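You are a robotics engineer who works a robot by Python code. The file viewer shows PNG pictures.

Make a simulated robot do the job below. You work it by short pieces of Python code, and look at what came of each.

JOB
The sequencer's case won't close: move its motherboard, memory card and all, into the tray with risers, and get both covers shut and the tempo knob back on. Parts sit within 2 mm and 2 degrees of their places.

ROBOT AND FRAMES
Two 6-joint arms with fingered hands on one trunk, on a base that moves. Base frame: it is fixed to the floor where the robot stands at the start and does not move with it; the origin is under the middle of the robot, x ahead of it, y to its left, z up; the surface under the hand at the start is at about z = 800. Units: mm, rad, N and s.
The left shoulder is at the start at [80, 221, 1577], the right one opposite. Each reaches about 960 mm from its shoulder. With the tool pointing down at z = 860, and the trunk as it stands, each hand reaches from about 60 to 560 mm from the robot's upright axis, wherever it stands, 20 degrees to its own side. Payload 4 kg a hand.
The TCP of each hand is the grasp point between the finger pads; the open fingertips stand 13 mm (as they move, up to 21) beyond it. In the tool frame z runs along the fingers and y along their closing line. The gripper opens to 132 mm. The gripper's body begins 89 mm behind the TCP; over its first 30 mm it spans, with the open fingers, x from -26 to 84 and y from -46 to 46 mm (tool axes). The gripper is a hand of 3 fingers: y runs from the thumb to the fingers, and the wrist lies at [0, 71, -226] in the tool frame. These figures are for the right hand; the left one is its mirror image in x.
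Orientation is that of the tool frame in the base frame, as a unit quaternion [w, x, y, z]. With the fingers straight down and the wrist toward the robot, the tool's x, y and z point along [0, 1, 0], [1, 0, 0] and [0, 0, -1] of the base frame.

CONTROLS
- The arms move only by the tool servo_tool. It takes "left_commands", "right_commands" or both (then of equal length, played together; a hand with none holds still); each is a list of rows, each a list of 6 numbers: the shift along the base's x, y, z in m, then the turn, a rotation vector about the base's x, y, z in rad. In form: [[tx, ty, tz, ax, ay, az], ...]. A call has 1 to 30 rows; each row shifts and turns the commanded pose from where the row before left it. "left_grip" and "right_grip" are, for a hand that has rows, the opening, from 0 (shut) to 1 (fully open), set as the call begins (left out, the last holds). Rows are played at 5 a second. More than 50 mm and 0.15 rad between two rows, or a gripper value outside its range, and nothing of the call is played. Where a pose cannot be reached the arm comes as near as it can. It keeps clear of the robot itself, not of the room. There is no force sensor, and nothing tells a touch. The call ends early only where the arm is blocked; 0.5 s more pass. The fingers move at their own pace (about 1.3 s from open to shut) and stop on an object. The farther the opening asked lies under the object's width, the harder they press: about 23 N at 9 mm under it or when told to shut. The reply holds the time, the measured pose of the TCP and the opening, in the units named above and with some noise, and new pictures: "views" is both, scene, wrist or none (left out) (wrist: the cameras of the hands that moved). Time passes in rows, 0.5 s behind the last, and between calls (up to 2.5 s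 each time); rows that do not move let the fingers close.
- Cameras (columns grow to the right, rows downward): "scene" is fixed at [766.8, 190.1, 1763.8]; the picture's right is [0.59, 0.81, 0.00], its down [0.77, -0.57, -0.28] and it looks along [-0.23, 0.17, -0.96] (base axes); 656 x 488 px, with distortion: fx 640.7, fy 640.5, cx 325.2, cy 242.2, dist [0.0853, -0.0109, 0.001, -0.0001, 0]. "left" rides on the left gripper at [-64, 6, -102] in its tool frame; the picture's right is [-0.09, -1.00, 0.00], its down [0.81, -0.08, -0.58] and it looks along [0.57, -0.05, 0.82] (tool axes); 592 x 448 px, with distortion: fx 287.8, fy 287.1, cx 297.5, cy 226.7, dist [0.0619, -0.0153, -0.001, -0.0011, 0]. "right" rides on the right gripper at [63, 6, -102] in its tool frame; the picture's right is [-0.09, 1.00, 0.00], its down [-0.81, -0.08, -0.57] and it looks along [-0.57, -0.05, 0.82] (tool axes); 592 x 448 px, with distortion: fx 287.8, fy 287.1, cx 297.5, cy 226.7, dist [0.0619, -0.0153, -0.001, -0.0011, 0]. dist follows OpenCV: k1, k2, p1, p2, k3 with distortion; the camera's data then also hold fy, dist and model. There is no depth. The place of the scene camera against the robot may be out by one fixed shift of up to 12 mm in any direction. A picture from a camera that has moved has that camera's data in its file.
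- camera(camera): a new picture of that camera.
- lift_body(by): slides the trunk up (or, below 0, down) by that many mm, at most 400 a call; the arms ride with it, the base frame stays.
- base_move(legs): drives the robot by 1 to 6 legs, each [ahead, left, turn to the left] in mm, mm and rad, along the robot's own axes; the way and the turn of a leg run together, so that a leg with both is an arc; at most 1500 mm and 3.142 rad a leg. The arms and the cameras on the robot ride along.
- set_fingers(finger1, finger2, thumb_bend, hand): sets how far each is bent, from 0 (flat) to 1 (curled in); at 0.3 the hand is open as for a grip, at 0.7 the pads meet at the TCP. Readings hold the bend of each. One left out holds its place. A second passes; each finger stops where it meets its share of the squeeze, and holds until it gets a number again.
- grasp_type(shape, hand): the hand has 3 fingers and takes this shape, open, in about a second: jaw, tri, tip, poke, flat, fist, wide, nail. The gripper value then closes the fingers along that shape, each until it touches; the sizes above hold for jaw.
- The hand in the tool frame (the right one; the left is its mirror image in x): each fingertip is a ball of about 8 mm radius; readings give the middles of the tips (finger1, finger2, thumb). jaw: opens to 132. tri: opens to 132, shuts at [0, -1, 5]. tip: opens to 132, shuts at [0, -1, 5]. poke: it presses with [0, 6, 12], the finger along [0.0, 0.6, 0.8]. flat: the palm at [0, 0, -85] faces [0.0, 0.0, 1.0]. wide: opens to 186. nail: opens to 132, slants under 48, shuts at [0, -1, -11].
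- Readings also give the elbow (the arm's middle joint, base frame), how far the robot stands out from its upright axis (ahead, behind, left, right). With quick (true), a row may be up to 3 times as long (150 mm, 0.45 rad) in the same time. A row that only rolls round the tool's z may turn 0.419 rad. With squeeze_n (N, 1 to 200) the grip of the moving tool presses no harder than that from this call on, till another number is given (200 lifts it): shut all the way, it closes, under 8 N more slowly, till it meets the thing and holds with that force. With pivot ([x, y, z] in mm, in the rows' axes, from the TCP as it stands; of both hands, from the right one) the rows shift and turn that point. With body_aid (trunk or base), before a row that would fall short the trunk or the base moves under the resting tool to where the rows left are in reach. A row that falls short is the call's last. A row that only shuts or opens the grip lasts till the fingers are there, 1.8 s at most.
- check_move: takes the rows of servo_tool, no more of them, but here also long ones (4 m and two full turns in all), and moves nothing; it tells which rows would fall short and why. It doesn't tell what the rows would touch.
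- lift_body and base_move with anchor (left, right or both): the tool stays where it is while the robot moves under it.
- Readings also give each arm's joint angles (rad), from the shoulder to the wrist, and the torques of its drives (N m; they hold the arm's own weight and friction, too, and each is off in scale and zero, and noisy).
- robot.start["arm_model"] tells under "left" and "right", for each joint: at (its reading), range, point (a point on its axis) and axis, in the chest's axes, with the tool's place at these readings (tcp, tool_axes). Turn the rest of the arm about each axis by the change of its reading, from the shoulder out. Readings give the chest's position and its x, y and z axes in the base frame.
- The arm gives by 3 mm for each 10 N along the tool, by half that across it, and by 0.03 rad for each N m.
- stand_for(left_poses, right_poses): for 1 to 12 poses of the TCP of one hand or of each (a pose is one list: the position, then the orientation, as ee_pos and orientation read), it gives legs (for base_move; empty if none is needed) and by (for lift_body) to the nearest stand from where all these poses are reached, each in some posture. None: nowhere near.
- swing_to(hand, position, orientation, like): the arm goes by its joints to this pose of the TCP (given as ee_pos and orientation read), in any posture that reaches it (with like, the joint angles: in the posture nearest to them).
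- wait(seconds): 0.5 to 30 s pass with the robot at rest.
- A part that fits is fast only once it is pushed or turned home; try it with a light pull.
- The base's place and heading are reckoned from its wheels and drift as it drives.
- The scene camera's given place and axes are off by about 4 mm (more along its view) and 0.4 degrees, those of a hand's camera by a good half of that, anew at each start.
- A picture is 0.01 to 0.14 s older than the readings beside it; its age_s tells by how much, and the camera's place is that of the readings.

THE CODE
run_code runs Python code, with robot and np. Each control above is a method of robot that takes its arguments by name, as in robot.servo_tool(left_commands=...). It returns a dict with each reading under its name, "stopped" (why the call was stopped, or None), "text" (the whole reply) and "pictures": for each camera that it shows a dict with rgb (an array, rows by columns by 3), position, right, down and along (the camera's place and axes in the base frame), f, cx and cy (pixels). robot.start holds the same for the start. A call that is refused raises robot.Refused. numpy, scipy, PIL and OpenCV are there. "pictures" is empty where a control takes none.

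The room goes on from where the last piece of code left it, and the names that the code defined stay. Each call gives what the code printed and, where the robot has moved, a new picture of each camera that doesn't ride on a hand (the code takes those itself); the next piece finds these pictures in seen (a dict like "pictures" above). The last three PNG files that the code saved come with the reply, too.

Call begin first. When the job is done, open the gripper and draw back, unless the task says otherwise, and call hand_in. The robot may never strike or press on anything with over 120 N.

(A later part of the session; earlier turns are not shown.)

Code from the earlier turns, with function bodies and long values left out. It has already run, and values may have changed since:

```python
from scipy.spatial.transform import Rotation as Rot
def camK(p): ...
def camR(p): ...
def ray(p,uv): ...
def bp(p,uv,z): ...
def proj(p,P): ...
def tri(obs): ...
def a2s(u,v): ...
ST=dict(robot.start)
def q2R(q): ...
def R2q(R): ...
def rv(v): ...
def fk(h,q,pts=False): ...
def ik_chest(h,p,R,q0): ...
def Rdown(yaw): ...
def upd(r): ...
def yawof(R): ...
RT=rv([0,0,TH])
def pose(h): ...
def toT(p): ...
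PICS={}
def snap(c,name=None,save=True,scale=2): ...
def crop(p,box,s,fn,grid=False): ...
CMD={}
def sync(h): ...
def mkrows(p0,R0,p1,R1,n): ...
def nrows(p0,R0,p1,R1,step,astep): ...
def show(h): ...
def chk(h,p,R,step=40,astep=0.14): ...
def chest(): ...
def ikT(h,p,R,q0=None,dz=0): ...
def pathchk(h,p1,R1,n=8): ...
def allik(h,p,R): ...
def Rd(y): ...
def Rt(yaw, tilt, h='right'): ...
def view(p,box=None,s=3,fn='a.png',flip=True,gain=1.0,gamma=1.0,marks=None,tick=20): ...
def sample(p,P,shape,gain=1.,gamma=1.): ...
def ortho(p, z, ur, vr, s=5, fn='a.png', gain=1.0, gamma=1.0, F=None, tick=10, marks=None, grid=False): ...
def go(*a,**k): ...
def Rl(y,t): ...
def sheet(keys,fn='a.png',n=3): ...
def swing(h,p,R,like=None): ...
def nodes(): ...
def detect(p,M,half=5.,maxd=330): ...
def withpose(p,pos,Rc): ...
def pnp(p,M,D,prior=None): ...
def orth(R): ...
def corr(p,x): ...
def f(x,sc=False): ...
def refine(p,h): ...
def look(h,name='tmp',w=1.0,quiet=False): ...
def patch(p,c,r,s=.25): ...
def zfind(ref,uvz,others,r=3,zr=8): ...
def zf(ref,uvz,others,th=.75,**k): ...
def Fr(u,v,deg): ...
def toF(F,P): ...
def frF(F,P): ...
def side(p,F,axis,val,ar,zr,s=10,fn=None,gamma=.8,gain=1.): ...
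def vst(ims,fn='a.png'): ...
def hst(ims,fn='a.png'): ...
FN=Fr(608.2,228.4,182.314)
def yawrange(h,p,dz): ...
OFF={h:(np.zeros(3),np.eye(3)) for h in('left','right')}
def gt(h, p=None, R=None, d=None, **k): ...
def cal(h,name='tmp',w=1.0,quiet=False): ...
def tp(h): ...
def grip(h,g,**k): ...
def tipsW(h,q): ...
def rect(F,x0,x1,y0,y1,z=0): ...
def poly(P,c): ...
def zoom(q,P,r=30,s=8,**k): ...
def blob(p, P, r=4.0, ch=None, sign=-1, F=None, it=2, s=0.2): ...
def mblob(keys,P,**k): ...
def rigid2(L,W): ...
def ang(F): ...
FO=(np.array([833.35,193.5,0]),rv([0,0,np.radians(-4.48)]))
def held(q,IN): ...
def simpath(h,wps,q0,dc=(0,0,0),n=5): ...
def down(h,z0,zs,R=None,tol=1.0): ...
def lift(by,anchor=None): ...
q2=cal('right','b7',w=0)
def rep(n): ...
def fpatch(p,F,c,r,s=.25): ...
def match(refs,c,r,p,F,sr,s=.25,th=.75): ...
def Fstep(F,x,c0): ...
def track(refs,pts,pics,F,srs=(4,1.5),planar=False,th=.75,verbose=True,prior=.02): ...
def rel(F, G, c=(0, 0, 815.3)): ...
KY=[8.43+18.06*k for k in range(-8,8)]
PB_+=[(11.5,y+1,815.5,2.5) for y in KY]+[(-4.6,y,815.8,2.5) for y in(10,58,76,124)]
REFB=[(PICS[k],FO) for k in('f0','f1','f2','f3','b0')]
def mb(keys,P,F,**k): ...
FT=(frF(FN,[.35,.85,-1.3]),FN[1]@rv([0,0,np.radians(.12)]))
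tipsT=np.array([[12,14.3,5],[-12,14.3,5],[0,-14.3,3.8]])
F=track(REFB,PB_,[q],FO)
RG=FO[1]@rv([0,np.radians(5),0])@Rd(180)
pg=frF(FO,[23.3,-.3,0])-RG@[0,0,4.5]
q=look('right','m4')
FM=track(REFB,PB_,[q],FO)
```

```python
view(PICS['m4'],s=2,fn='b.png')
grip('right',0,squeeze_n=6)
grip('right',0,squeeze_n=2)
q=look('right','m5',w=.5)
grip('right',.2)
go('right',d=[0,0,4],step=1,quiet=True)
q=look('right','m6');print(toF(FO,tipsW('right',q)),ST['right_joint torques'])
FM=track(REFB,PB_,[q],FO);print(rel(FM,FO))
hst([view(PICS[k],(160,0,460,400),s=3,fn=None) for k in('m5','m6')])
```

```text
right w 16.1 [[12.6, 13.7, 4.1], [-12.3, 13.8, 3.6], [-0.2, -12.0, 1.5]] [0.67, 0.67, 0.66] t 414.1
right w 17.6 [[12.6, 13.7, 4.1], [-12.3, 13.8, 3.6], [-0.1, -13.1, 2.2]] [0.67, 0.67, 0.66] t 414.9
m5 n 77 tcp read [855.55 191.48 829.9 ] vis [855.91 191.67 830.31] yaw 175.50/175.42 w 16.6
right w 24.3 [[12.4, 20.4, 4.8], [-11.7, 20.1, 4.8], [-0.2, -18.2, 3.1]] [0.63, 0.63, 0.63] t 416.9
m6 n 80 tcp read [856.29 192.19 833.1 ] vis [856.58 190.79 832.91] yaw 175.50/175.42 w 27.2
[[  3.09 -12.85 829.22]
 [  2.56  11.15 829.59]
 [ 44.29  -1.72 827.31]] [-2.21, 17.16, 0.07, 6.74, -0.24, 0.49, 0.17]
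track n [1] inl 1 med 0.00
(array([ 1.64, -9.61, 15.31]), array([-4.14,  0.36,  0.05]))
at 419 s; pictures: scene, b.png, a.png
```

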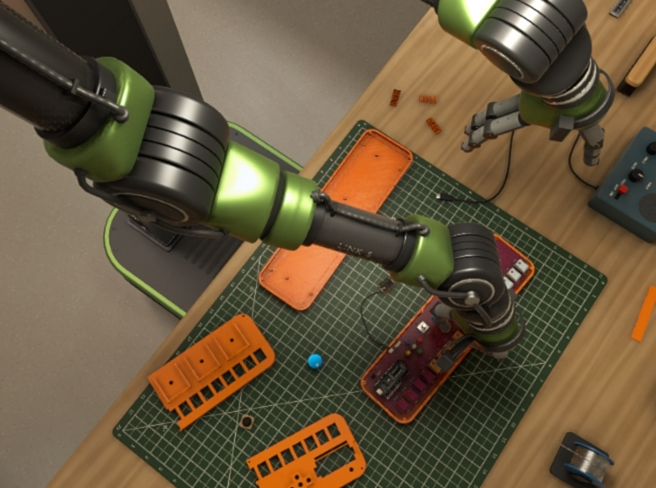

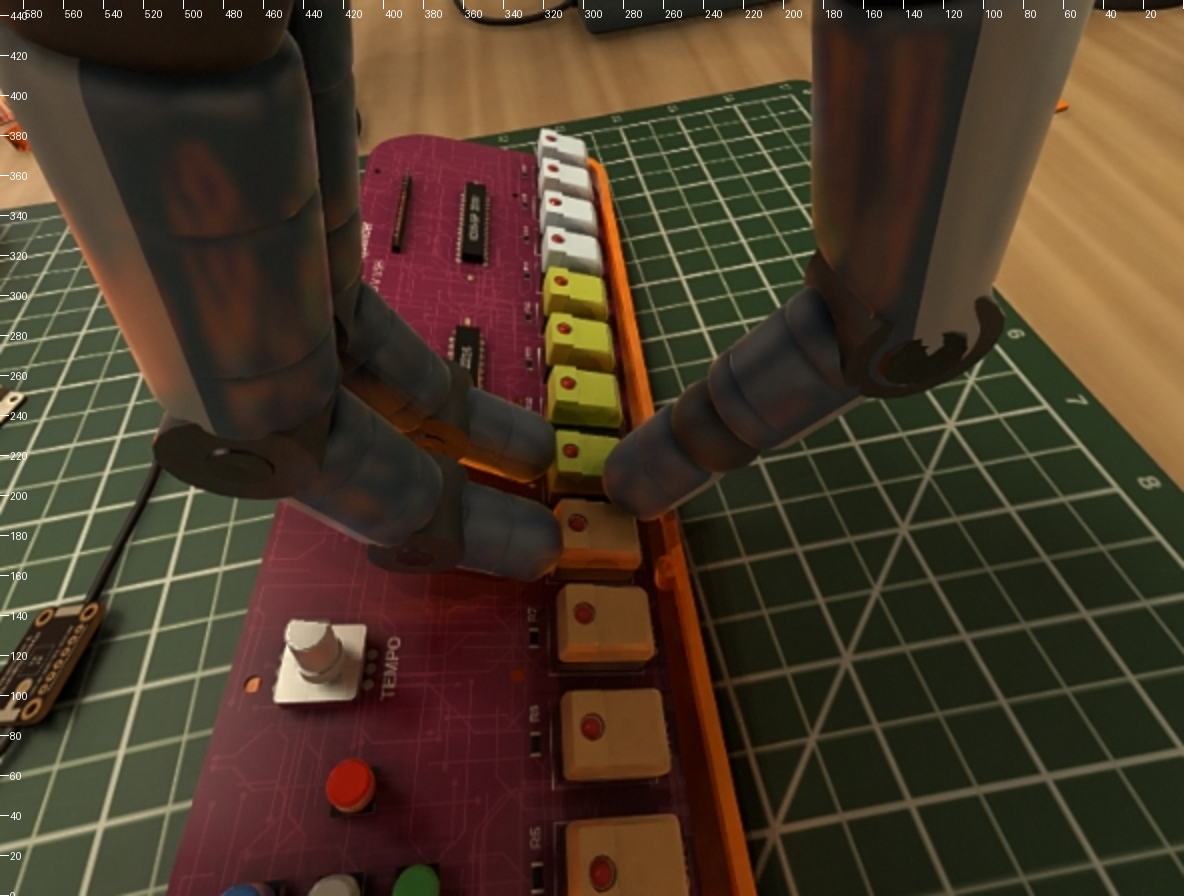

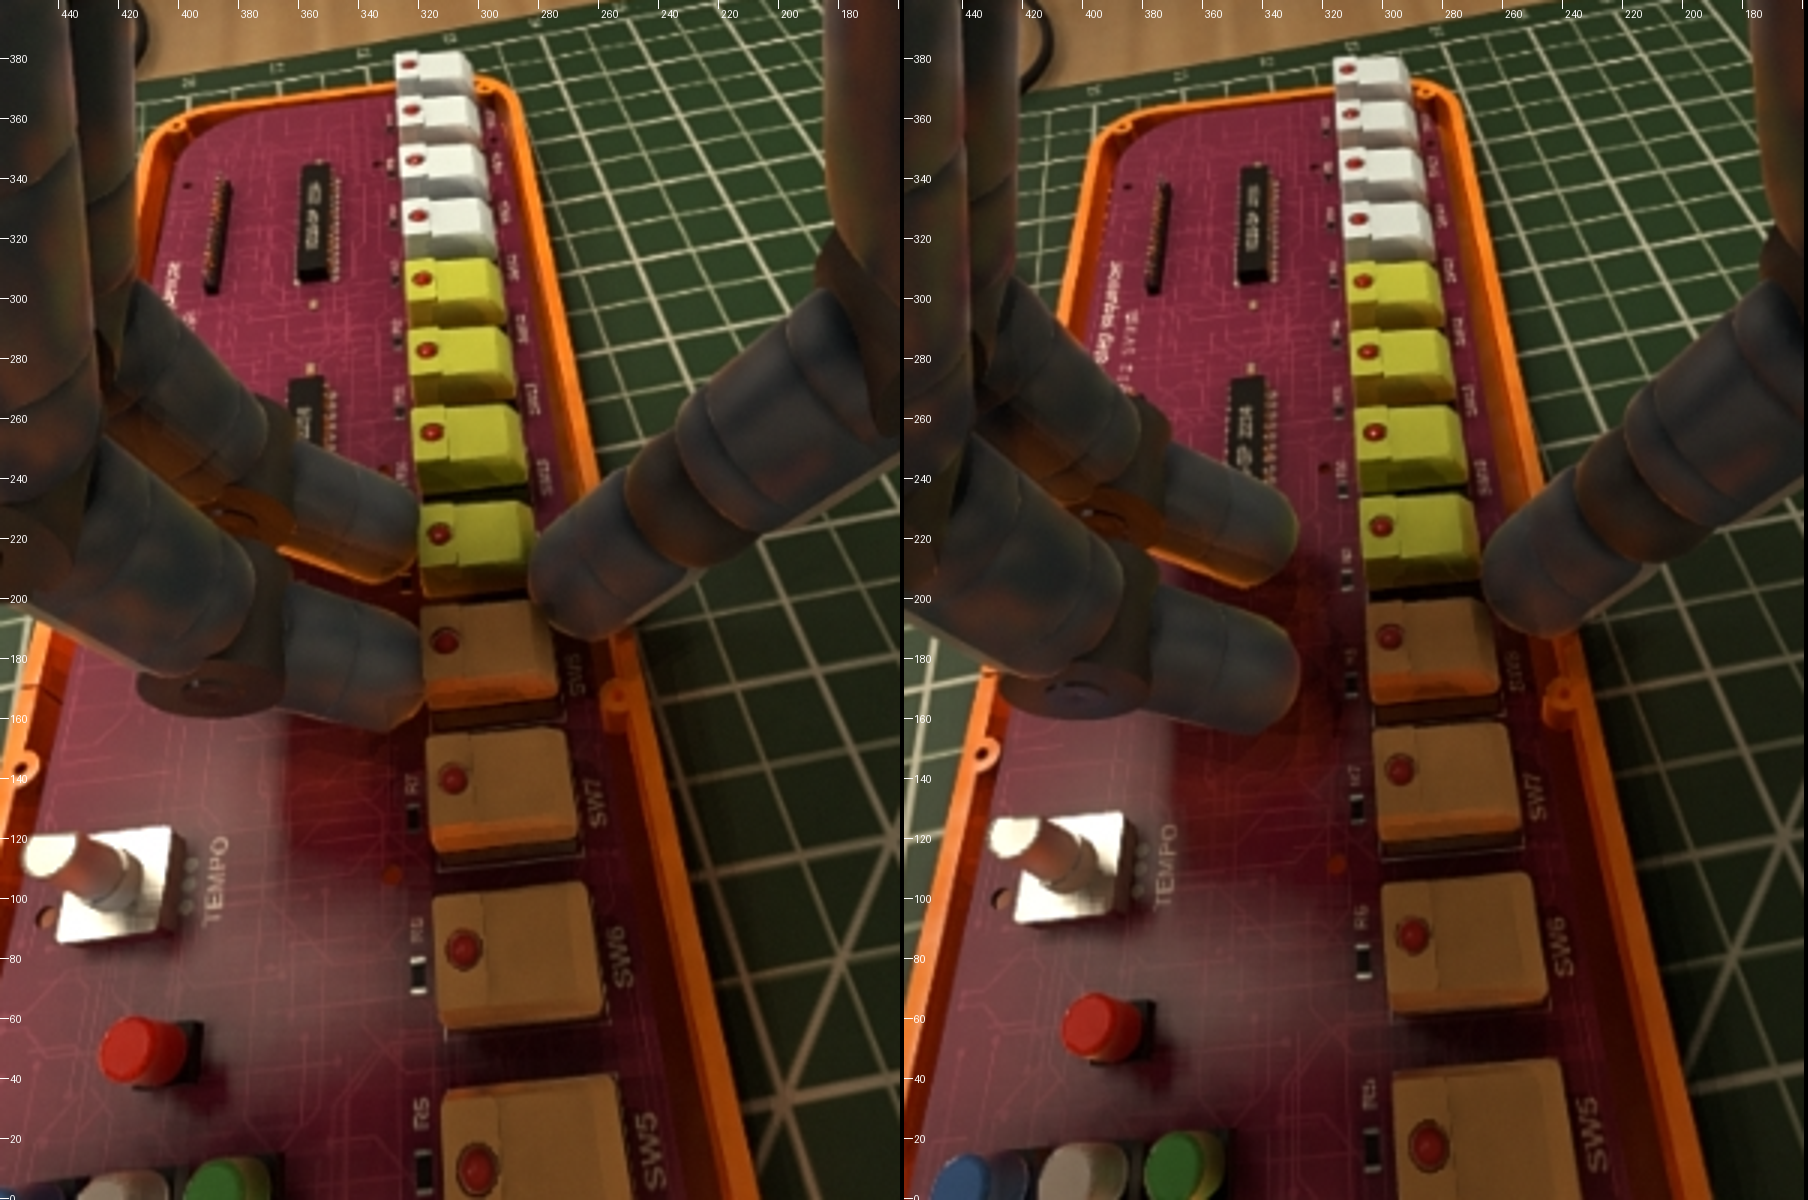

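```python
go('right',d=[0,0,6],step=2,quiet=True)
go('right',d=[0,0,25],step=8,quiet=True)
gt('right',[850,120,880],Rd(170),quiet=True)
q=cal('right','m7')
G0=(FO[0]+FO[1]@[5,0,0],FO[1])
FM=track(REFB,PB_,[q],G0,srs=(5,1.5));print(rel(FM,FO))
hst([ortho(PICS['b0'],823,(-30,10),(-115,-75),s=14,fn=None,F=FO,gamma=.5),ortho(q,823,(-30,10),(-115,-75),s=14,fn=None,F=FM,gamma=.5)])
ortho(q,815.3,(-55,55),(-130,160),s=5,fn='b.png',F=FM,gamma=.7)
```

```text
m7 n 135 tcp read [850.83 118.97 880.1 ] vis [850.76 119.57 879.58] yaw 170.04/169.91 w 27.2
   off [-1.76 -0.77  0.83] [0.28 0.28 0.04]
track n [51] inl 50 med 0.16
(array([ 4.77,  1.34, -0.07]), array([-0.  , -0.17, -0.89]))
at 424 s; pictures: scene, a.png, b.png
```

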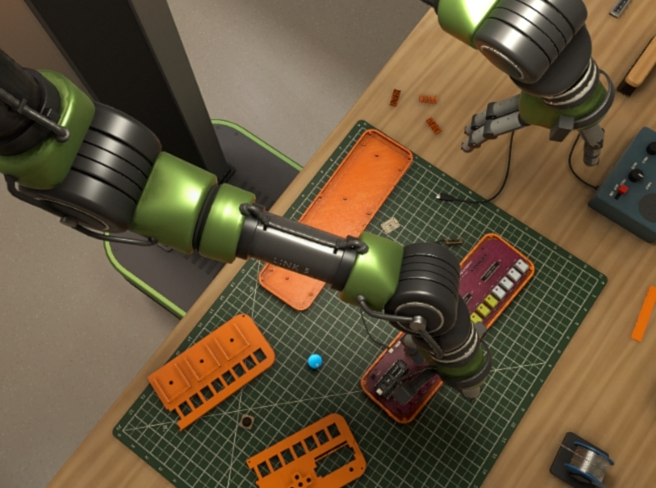

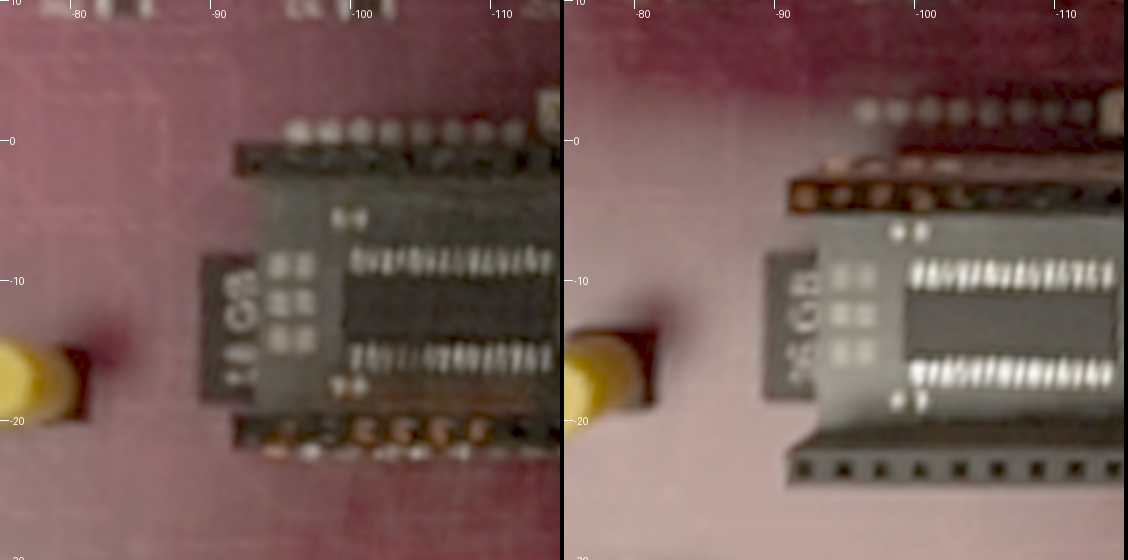

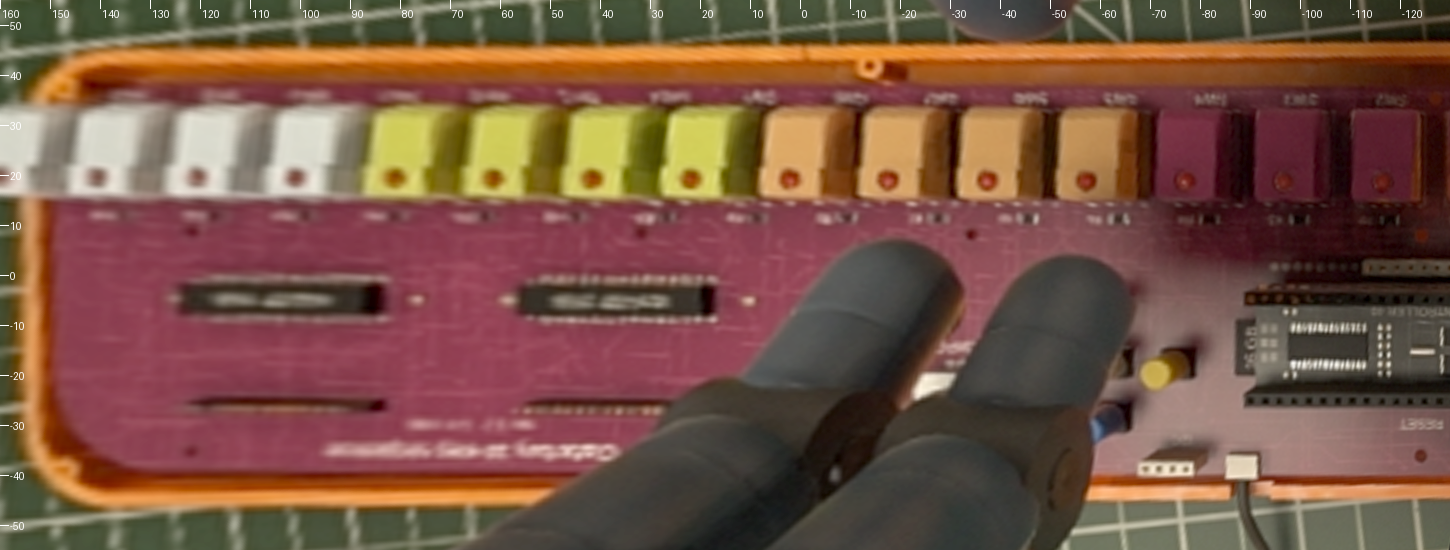

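```python
FM=track(REFB,PB_,[q],FM,srs=(1.5,),planar=False)
FM=(np.r_[frF(FM,[0,0,815.3])[:2],0],rv([0,0,np.radians(ang(FM))]));print(FM[0],ang(FM))
hst([side(PICS['m6'],FM,'y',yy,(8,48),(810,834),s=22) for yy in(KY[9]-6.4,KY[10]-6.4)],'a.png')
vst([side(PICS['b6'],FO,'y',KY[15]+6.4,(8,48),(810,834),s=22),side(PICS['x1'],FO,'y',KY[0]-6.4,(8,48),(810,834),s=22,gamma=.5)],'b.png')
```

```text
track n [51] inl 50 med 0.18
[838.21 194.51   0.  ] -5.376639602358952
at 424 s; pictures: a.png, b.png
```

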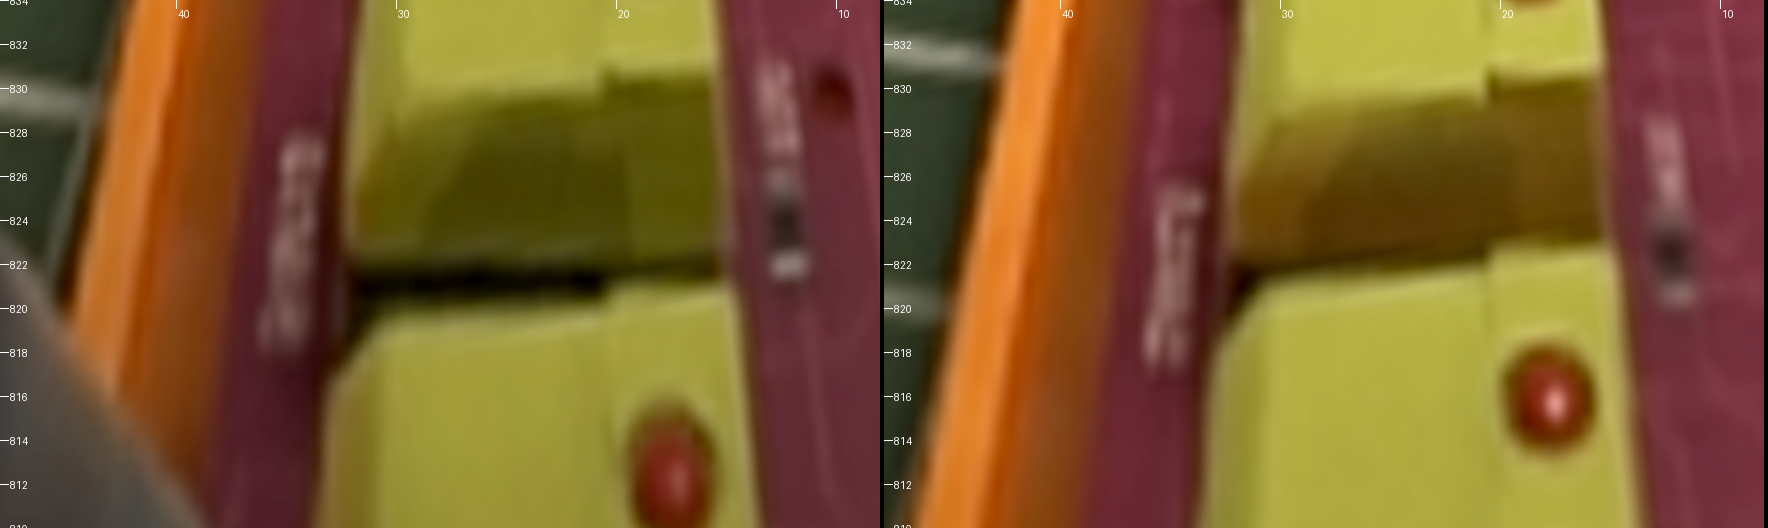

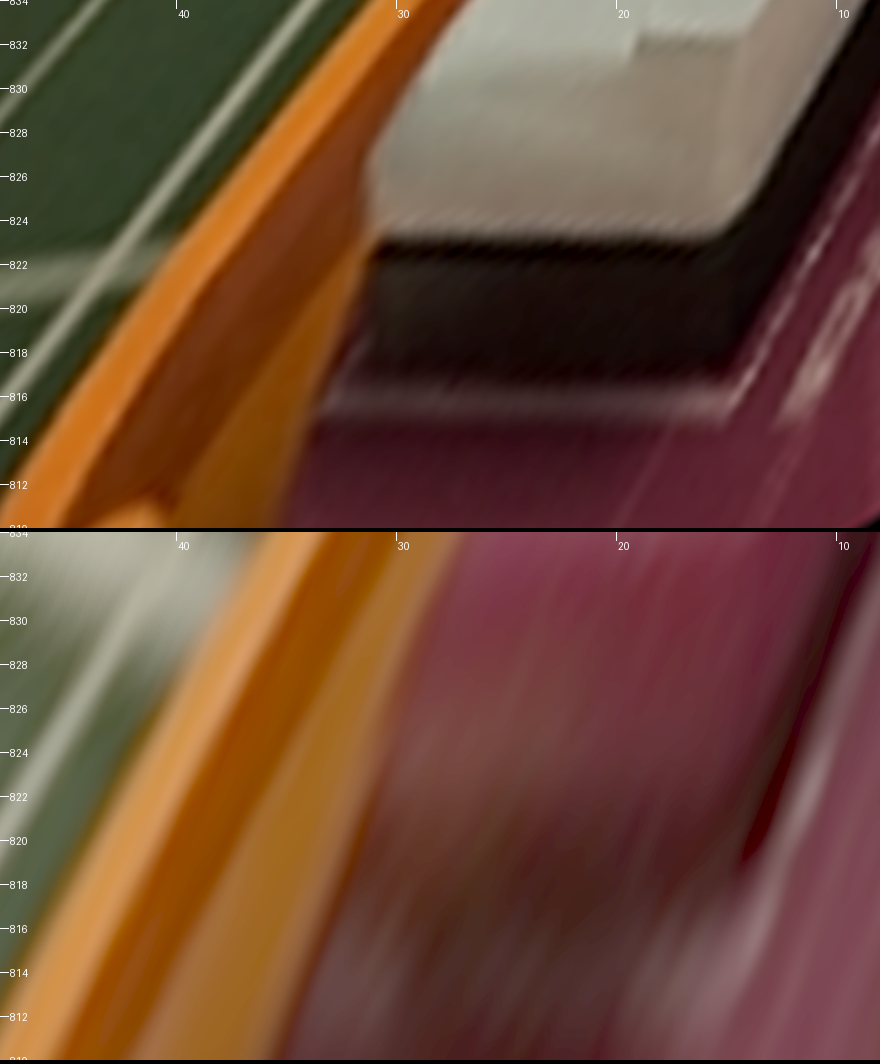

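```python
REFB2=REFB+[(PICS['m7'],FM),(PICS['m1'],FO),(PICS['m2'],FO)]
F5=track(REFB2,PB_,[PICS['m5']],FO,srs=(5,1.5));print(rel(F5,FO))
print(toF(F5,np.array([[12.6,13.7,4.1],[-12.3,13.8,3.6],[-0.1,-13.1,2.2]])@PICS['m5']['Rv'].T+PICS['m5']['tcpv']))
G4=Fstep(FO,np.array([3,0,7,0,22,0.]),np.array([0,0,815.3]))
F4=track(REFB2,PB_,[PICS['m4']],G4,srs=(6,3,1.5),th=.65);print(rel(F4,FO))
print(toF(F4,np.array([[12.1,12.3,3.3],[-11.7,10.6,2.0],[0.5,-16.7,4.1]])@PICS['m4']['Rv'].T+PICS['m4']['tcpv']))
# view the right thumb from the left camera at a grip-like opening
gt('right',[800,200,900],Rd(180-5),quiet=True);grip('right',.14)
gt('left',[800,265,862],Rl(187,38),grip=1,quiet=True)
q=look('left','n0');q2=look('right','n1',w=0)
Ft=(q2['tcpv'],q2['Rv']@Rd(180).T)
print(ST['right_fingertips'])
side(q,Ft,'y',0,(-55,55),(-22,30),s=16,fn='a.png',gamma=.6)
```

```text
track n [39] inl 33 med 0.17
(array([-1.42,  0.55,  0.1 ]), array([-0.04,  0.08,  0.03]))
[[ 10.03 -13.2  827.2 ]
 [ 10.02  11.7  827.75]
 [ 36.92  -0.56 827.01]]
track n [39] inl 35 med 0.20
(array([0.15, 0.91, 8.57]), array([ 0.21, 17.57, -0.58]))
[[  9.06 -12.83 825.4 ]
 [ 10.27  10.98 826.97]
 [ 37.41  -1.03 831.19]]
right pos [800.38 202.39 902.3 ] yaw 174.8 z [ 0.  0. -1.] w 27.2 q [-0.52, 0.131, 0.0, 1.386, -0.48, -0.976, -2.34]
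  err [2.15 3.17 1.47]
right w 19.5 [[12.0, 17.9, 5.1], [-11.4, 18.5, 4.3], [-0.4, -16.9, 4.6]] [0.64, 0.64, 0.65] t 425.9
Traceback (most recent call last):
  File "code72", line 10, in <module>
    gt('left',[800,265,862],Rl(187,38),grip=1,quiet=True)
    ~~^^^^^^^^^^^^^^^^^^^^^^^^^^^^^^^^^^^^^^^^^^^^^^^^^^^
  File "code27", line 6, in gt
    return go(h,None if p is None else np.array(p,float)+o,None if R is None else Ro@R,d=d,**k)
  File "code14", line 6, in go
    with contextlib.redirect_stdout(b): ok=_go(*a,**k)
                                           ~~~^^^^^^^^
  File "code9", line 12, in go
    if not t.startswith('every row'): raise Exception(t)
                                      ^^^^^^^^^^^^^^^^^^
Exception: left hand would fall short: row 7 (row 7: joint 6 at its end (1 is at the shoulder); short by 14.0 mm and 0.052 rad; another posture of the arm reaches the last pose; with body_aid the robot looks for a place from which the rows are in reach)
left fingertips at the last pose, as now bent (base frame): [[617.0, 464.0, 852.0], [624.0, 447.0, 867.0], [756.0, 519.0, 860.0]]
at 426 s; pictures: scene
```

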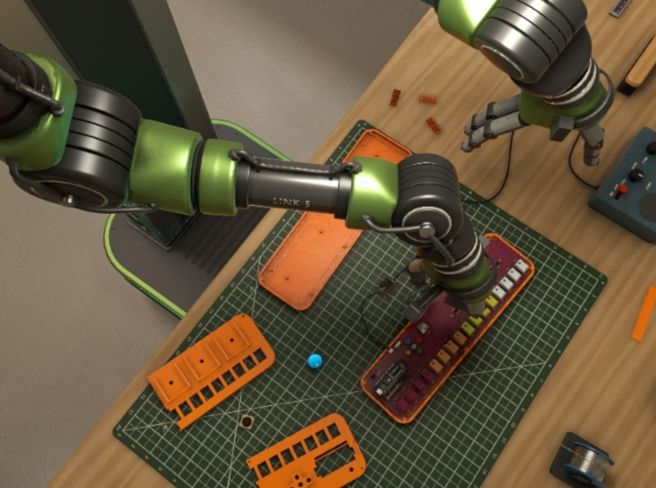

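```python
gt('right',[800,200,935],Rd(180-5),quiet=True)
gt('left',[800,255,900],Rl(196,35),grip=1,quiet=True)
q=look('left','n0');q2=look('right','n1',w=0)
Ft=(q2['tcpv'],q2['Rv']@Rd(180).T)
print(ST['right_fingertips'],toF(Ft,q['position']))
vst([side(q,Ft,'y',y,(-55,55),(-22,24),s=16,gamma=.6) for y in(0,12)])
```

```text
n0 n 108 tcp read [802.77 251.74 902.5 ] vis [801.47 251.47 900.33] yaw -163.87/-163.85 w 131.5
n1 n 133 tcp read [799.39 199.56 935.8 ] vis [799.78 198.26 936.19] yaw 174.92/174.91 w 20.7
[[12.0, 17.9, 5.1], [-11.4, 18.5, 4.3], [0.4, -18.8, 4.0]] [-47.45 156.15   9.52]
at 430 s; pictures: scene, a.png
```

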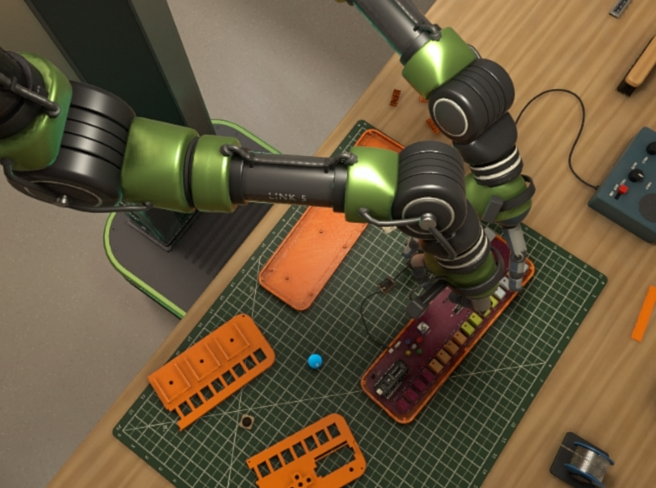

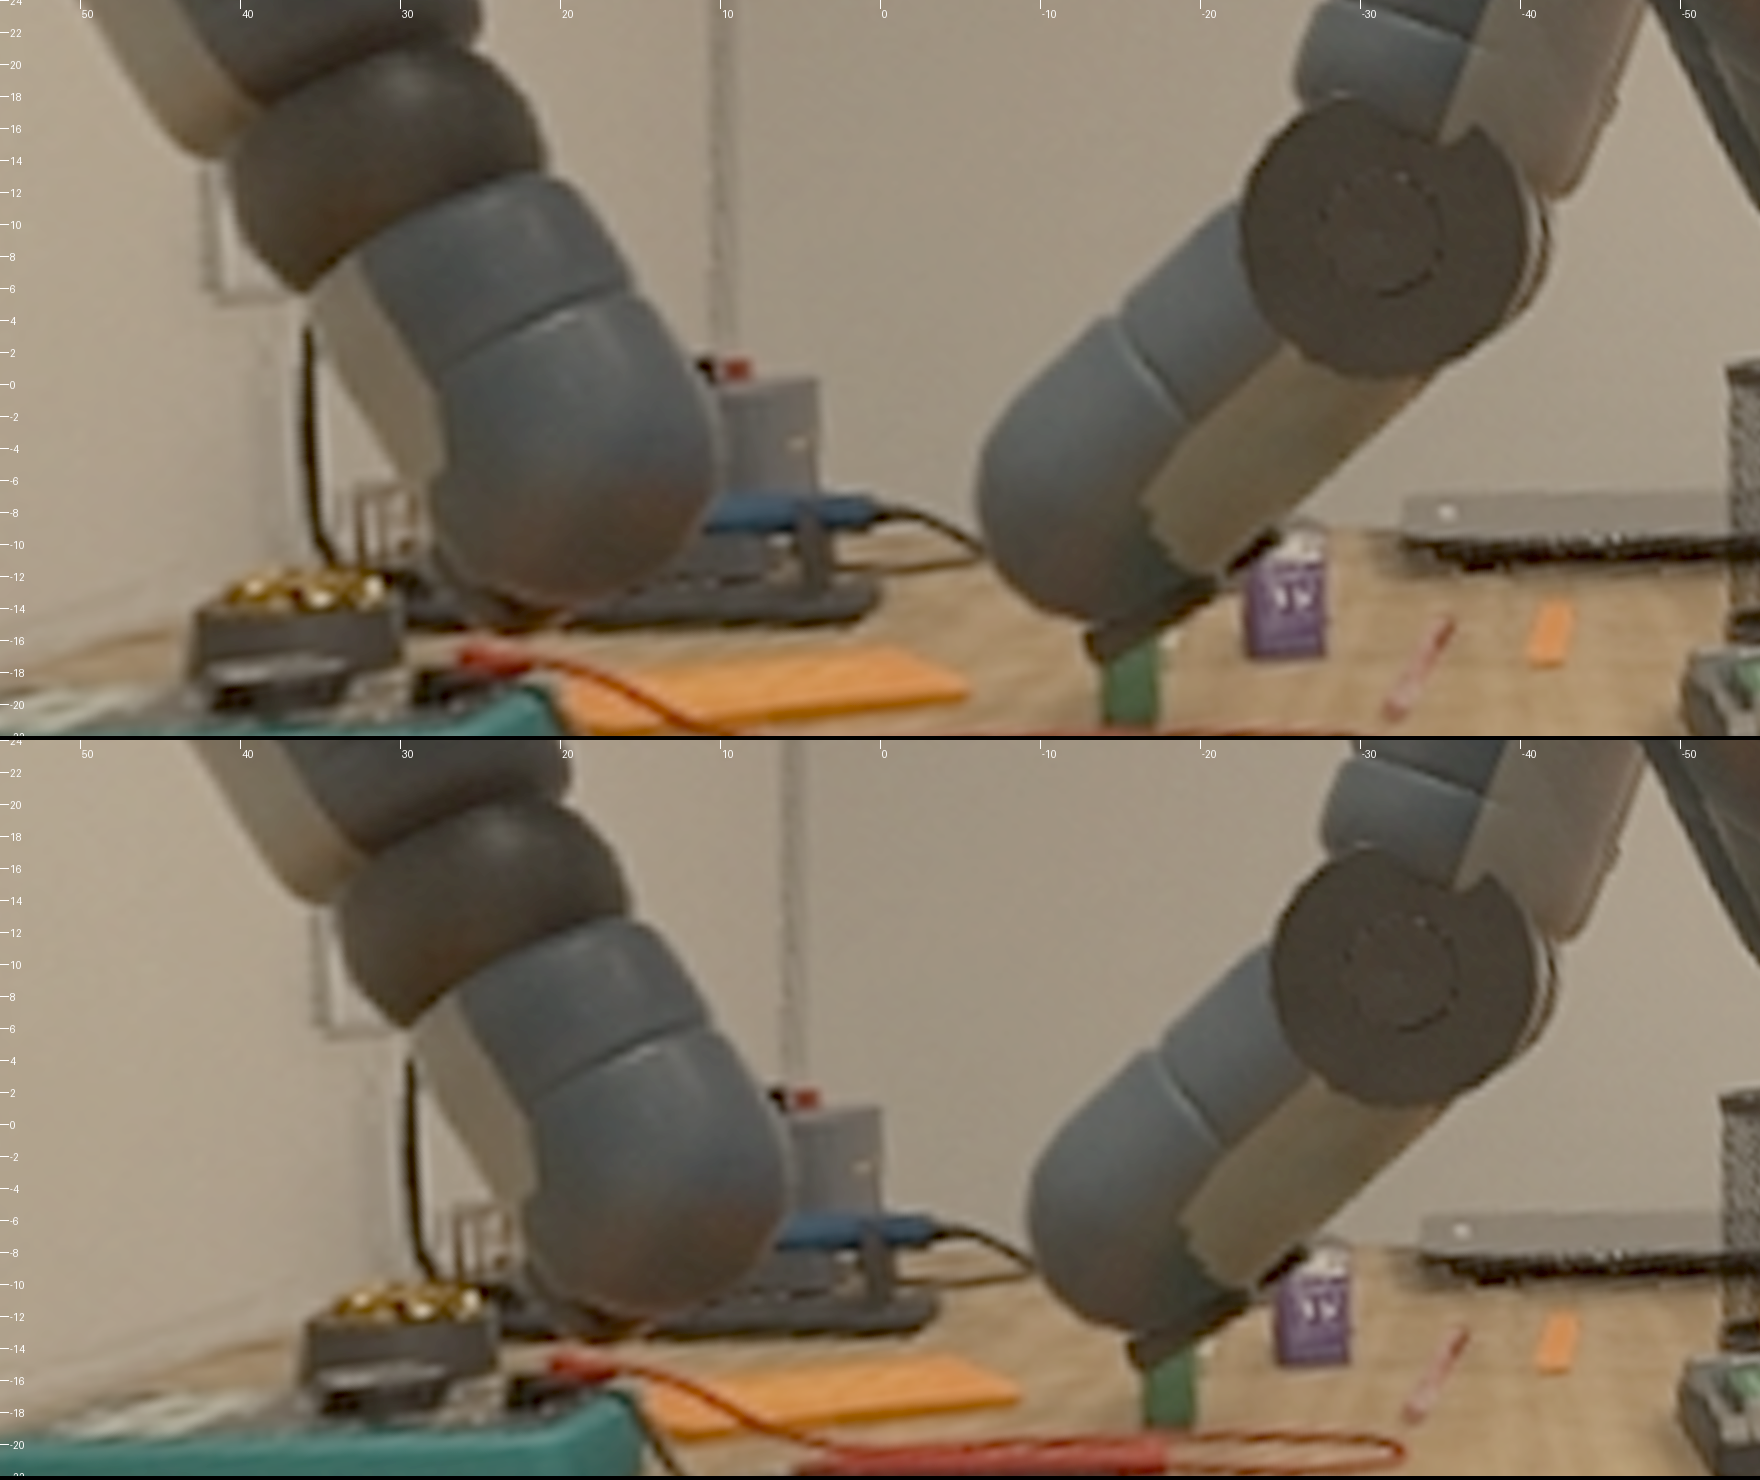

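```python
gt('left',[760,400,980],Rl(205,5),quiet=True)
gt('right',[700,-20,980],Rd(160),quiet=True)
GY=KY[7]-9.03  # gap between keys
g0=frF(FM,[23.0,GY,830.6]);g1=frF(FT,[23.0,GY,830.6]);print(GY,g0,g1,chest()[0])
c0=chest()[0]
for bu,bv in[(280,200),(320,200),(350,200),(320,130),(350,130),(320,60),(280,60)]:
    row=[]
    for cz in(1480,1510,1540,1575):
        dc=np.array([bu,bv,cz])-c0
        a=simpath('left',[(g0+[0,0,25],354.6),(g0,354.6)],[0,.5,0,.7,0,-1.8,.3],dc,n=1)
        row.append((cz,a))
    dc=np.array([bu,bv,1540])-c0
    b=simpath('left',[([800,200,855],320),([720,260,855],240),([680,270,855],182.4),(g1+[0,0,25],182.4),(g1,182.4)],[0,.5,0,.9,0,-1.8,0],dc,n=3)
    print(bu,bv,row,b)
```

```text
-18.659999999999997 [859.36 173.77 830.6 ] [584.11 245.2  829.3 ] [ 279.15  202.95 1551.5 ]
280 200 [(1480, (0.18, 0.137)), (1510, (0.18, 0.197)), (1540, (0.18, 0.261)), (1575, (0.18, 0.342))] (0.0, 0.787)
320 200 [(1480, (0.15, 0.036)), (1510, (0.18, 0.097)), (1540, (0.18, 0.162)), (1575, (0.18, 0.244))] (0.11, 0.0)
350 200 [(1480, (0.01, 0.0)), (1510, (0.16, 0.025)), (1540, (0.18, 0.091)), (1575, (0.18, 0.173))] (0.04, 0.0)
320 130 [(1480, (0.0, 0.015)), (1510, (0.14, 0.027)), (1540, (0.18, 0.093)), (1575, (0.18, 0.175))] (0.05, 0.0)
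350 130 [(1480, (0.0, 0.103)), (1510, (0.02, 0.0)), (1540, (0.17, 0.02)), (1575, (0.18, 0.103))] (0.0, 0.005)
320 60 [(1480, (0.0, 0.086)), (1510, (0.03, 0.0)), (1540, (0.18, 0.045)), (1575, (0.18, 0.128))] (0.02, 0.0)
280 60 [(1480, (0.07, 0.022)), (1510, (0.18, 0.082)), (1540, (0.18, 0.147)), (1575, (0.18, 0.229))] (0.0, 0.0)
at 433 s; pictures: scene
```

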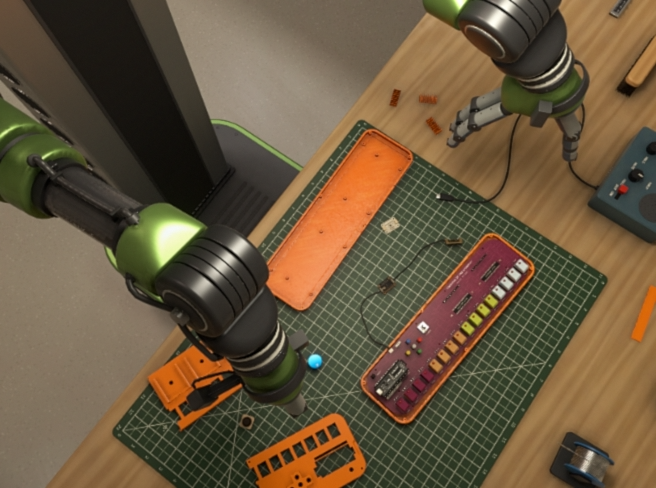

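```python
for bu,bv in[(370,60),(390,100),(390,40),(410,80),(410,140)]:
    row=[]
    for cz in(1530,1545,1560,1575):
        dc=np.array([bu,bv,cz])-c0
        a=simpath('left',[(g0+[0,0,25],354.6),(g0,354.6)],[0,.5,0,.7,0,-1.8,.3],dc,n=1)
        b=simpath('left',[(g0+[0,0,25],354.6),([820,200,855],300),([790,230,855],250),([780,240,855],205)],[0,.5,0,.7,0,-1.8,.3],dc,n=3)
        row.append((cz,a,b))
    print(bu,bv,row)
for bu,bv in[(280,100),(280,160),(280,220)]:
    dc=np.array([bu,bv,1560])-c0
    print(bu,bv,simpath('left',[([690,290,855],205),([680,270,855],182.4),(g1+[0,0,25],182.4),(g1,182.4)],[0,.0,0,1.5,-.5,-1.2,-2],dc,n=3))
for p,R in [([420,520,860],Rl(270,45)),([420,520,790],Rl(270,50))]:
    print(allik('left',p,R))
```

```text
370 60 [(1530, (0.0, 0.017), (0.0, 0.047)), (1545, (0.04, 0.0), (0.01, 0.0)), (1560, (0.11, 0.0), (0.08, 0.0)), (1575, (0.18, 0.007), (0.14, 0.0))]
390 100 [(1530, (0.0, 0.024), (0.0, 0.068)), (1545, (0.04, 0.0), (0.0, 0.006)), (1560, (0.1, 0.0), (0.05, 0.0)), (1575, (0.17, 0.0), (0.11, 0.0))]
390 40 [(1530, (0.0, 0.069), (0.0, 0.084)), (1545, (0.0, 0.007), (0.0, 0.025)), (1560, (0.05, 0.0), (0.03, 0.0)), (1575, (0.12, 0.0), (0.09, 0.0))]
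410 80 [(1530, (0.0, 0.074), (0.0, 0.105)), (1545, (0.0, 0.014), (0.0, 0.048)), (1560, (0.04, 0.0), (0.01, 0.0)), (1575, (0.1, 0.0), (0.07, 0.0))]
410 140 [(1530, (0.0, 0.015), (0.0, 0.078)), (1545, (0.04, 0.0), (0.0, 0.02)), (1560, (0.1, 0.0), (0.04, 0.0)), (1575, (0.17, 0.0), (0.09, 0.0))]
280 100 (0.24, 0.0)
280 160 (0.53, 0.0)
280 220 (0.74, 0.0)
[(np.float64(0.19502049445404024), array([-0.31, -0.96,  0.  ,  1.66, -1.45, -0.88,  0.13]))]
[(np.float64(0.3880441896538819), array([-0.27, -0.76,  0.  ,  1.25, -1.74, -0.89,  0.52])), (np.float64(0.37852928008989695), array([-0.27, -0.76,  0.  ,  1.25,  1.4 ,  0.89, -2.62]))]
at 433 s; pictures: none, as the robot has not moved
```

```python
try:
    gt('left',[600,480,980],Rl(225,5),quiet=True)
    gt('left',[450,500,900],Rl(240,15),quiet=True)
except Exception as e: print(str(e)[:300])
q=look('left','n2');view(q,s=2,gamma=.7)
```

```text
left pos [600.94 475.   983.7 ] yaw -134.7 z [ 0.06 -0.07 -1.  ] w 131.5 q [0.047, -0.531, 0.0, 2.208, -0.421, -1.108, -2.316]
  err [-0.54 -3.32  2.84]
left hand would fall short: row 3, 4, 5 (row 3: the arm would meet the robot's body; short by 13.0 mm and 0.017 rad; no clear posture reaches the last pose from here; it does with the base 0.0 mm ahead and 100.0 to the left; it does with the tool turned by [0.14, -0.227, 0.052] rad about the base ax
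n2 n 0 tcp read [601.48 475.04 983.4 ] vis [601.46 475.8  983.42] yaw -134.75/-134.88 w 131.5
at 436 s; pictures: scene, a.png
```

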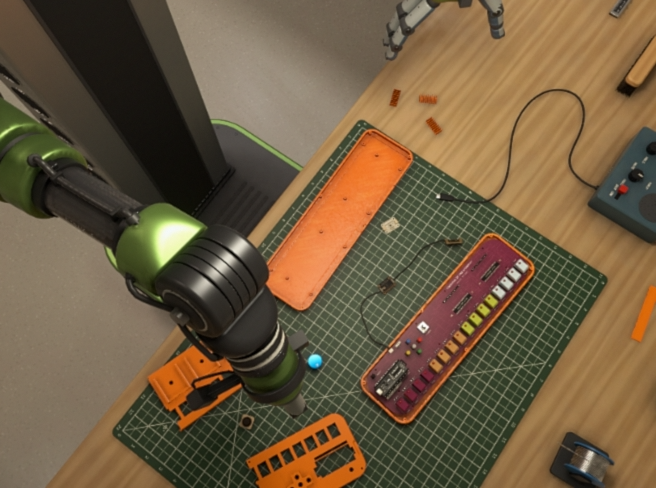

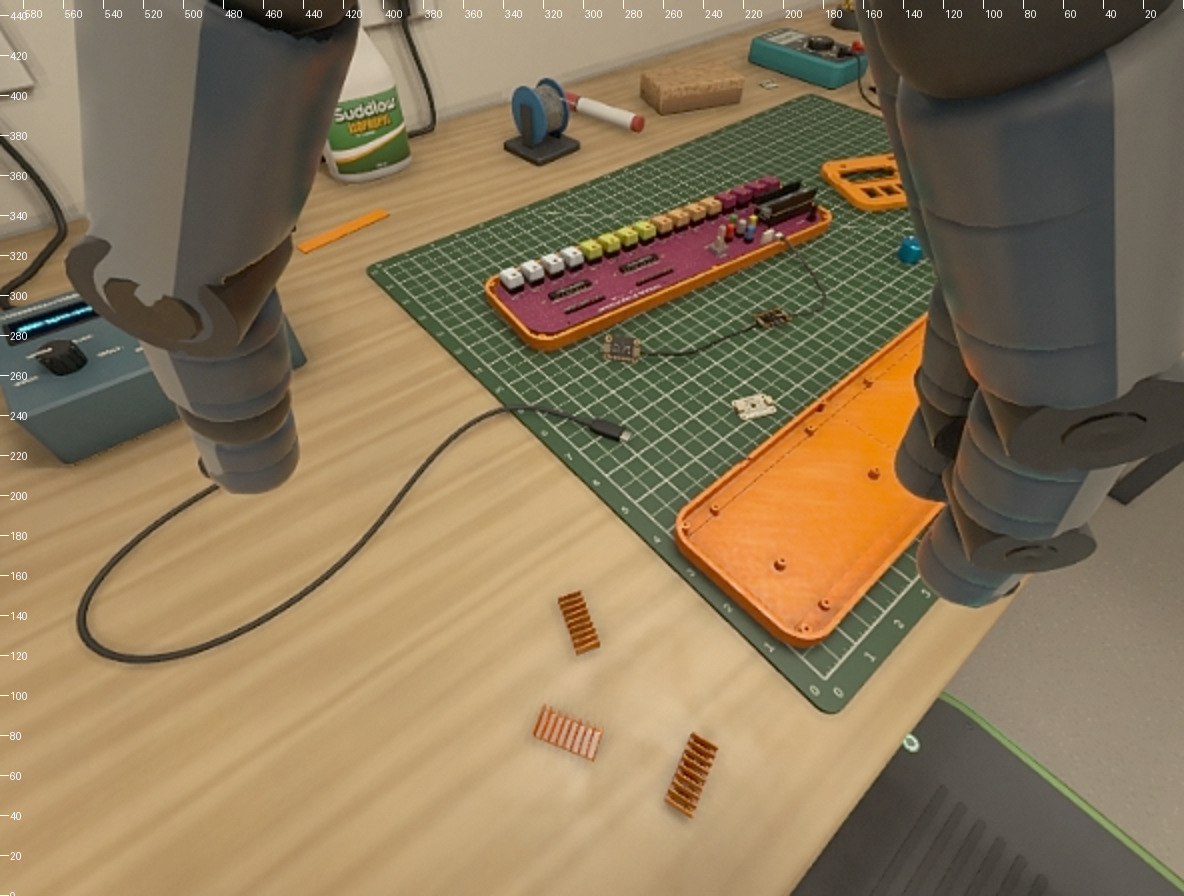

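```python
for p,R in [([470,640,930],Rl(285,5)),([490,620,930],Rl(280,5)),([510,600,930],Rl(270,5))]:
    try:
        gt('left',p,R,quiet=True);break
    except Exception as e: print(str(e)[:200])
q=look('left','n2');view(q,s=2,gamma=.7)
```

```text
left hand would fall short: row 4, 5, 6, 7, 8, 9 (row 4: the arm would meet the robot's body; short by 19.0 mm and 0.087 rad; no clear posture reaches the last pose from here; it does with the base 10
left hand would fall short: row 4, 5, 6, 7, 8 (row 4: the arm would meet the robot's body; short by 15.0 mm and 0.07 rad; no clear posture reaches the last pose from here; it does with the base 100.0 
left hand would fall short: row 4, 5, 6, 7 (row 4: the arm would meet the robot's body; short by 12.0 mm and 0.052 rad; no clear posture reaches the last pose from here; it does with the base 0.0 mm a
n2 n 0 tcp read [601.38 475.07 983.4 ] vis [601.38 475.83 983.43] yaw -134.75/-134.88 w 131.5
at 437 s; pictures: scene, a.png
```

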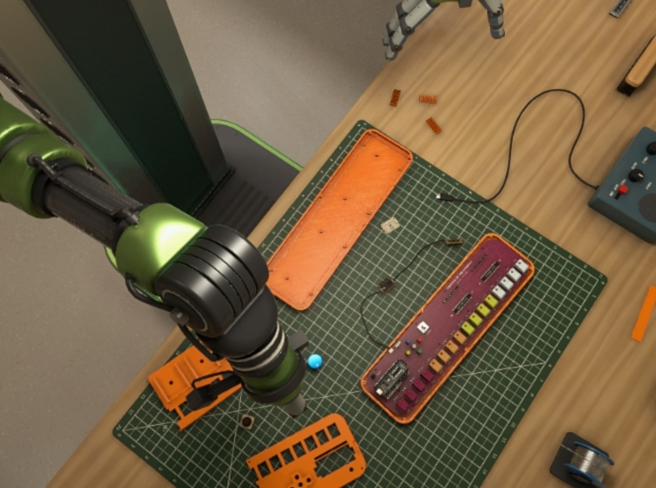

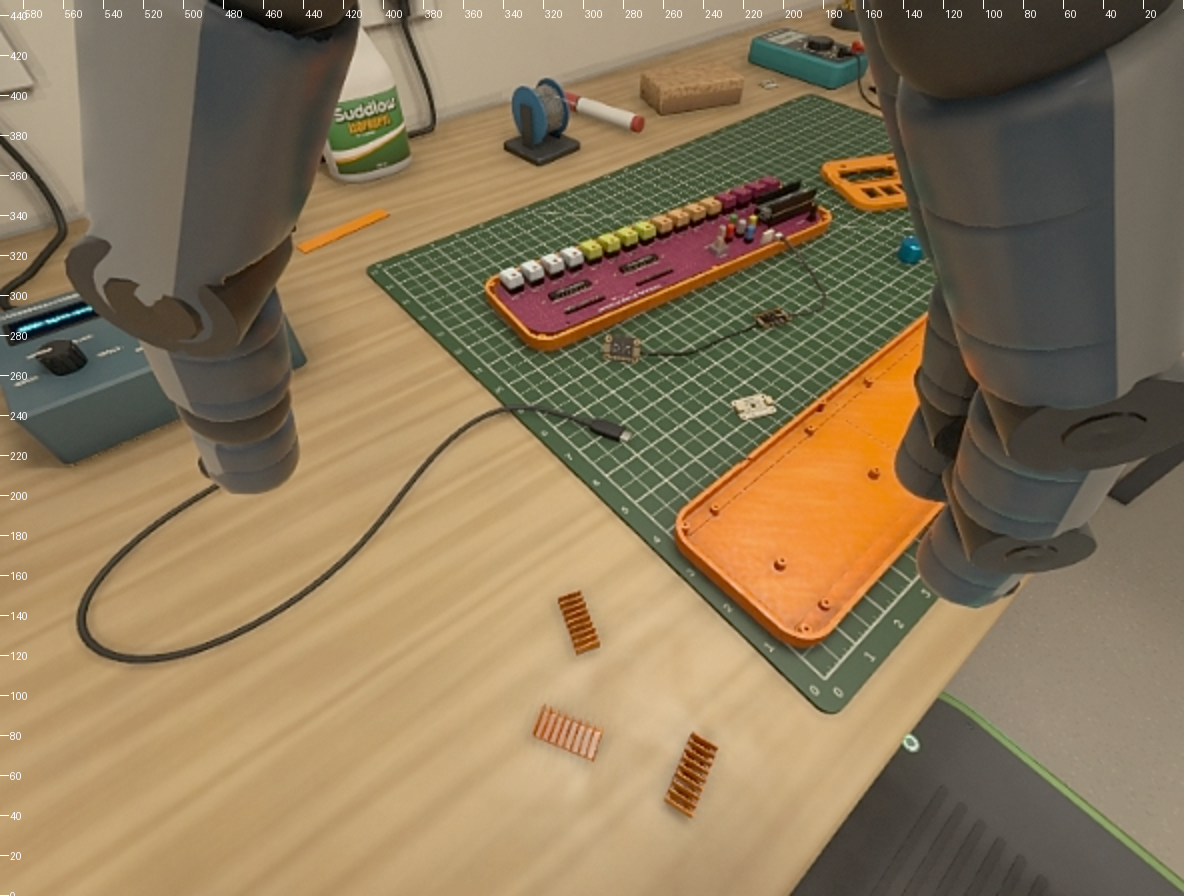

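```python
T0=np.zeros(3)
def pose(h): return RT.T@(np.array(ST[h+'_ee_pos'],float)-T0),RT.T@q2R(ST[h+'_orientation'])
def toT(p):
    q=dict(p)
    for k in('position','right','down','along'): q[k]=RT.T@(np.array(p[k],float)-(T0 if k=='position' else 0))
    return q
def chest(): return RT.T@(np.array(ST['chest position'])-T0), RT.T@np.array(ST['chest axes']).T
def basepos():
    x,y,th=ST['robot x, y, heading'];return (RT.T@(np.array([x,y,0])-T0))[:2],th-np.arctan2(RT[1,0],RT[0,0])
def baseto(u,v,**k):
    p,th=basepos();d=rv([0,0,-th])[:2,:2]@(np.array([u,v])-p)
    r=upd(robot.base_move(legs=[[float(d[0]),float(d[1]),0]],**k));upd(robot.wait(seconds=1.5))
    for h in('left','right'): sync(h);OFF[h]=(np.zeros(3),np.eye(3))
    print('base',basepos(),pose('left')[0],pose('right')[0])
def rereg(q):
    # fold the planar difference between the readings and the mat into the frame
    global RT,T0
    a=Rot.from_matrix(q['Rv']@q['R'].T).as_rotvec()[2];D=rv([0,0,a]);t=q['tcpv']-D@q['tcp'];t[2]=0
    print('rereg',np.degrees(a),q['tcpv']-q['tcp'])
    for h in CMD: CMD[h]=(D@CMD[h][0]+t,D@CMD[h][1]);OFF[h]=(np.zeros(3),np.eye(3))
    RT=RT@D.T;T0=T0-RT@t
print(basepos())
baseto(130,80)
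go('left',R=Rl(255,0),quiet=True)
q=look('left','n2');view(q,s=2,gamma=.7)
```

```text
(array([274.  , 202.57]), np.float64(0.032000000000000084))
base (array([129.74,  78.15]), np.float64(0.03800000000000009)) [455.43 351.59 981.9 ] [ 554.62 -142.03  983.1 ]
n2 n 0 tcp read [455.35 352.67 983.  ] vis [456.04 352.51 982.63] yaw -105.01/-105.09 w 131.5
at 443 s; pictures: scene, a.png
```

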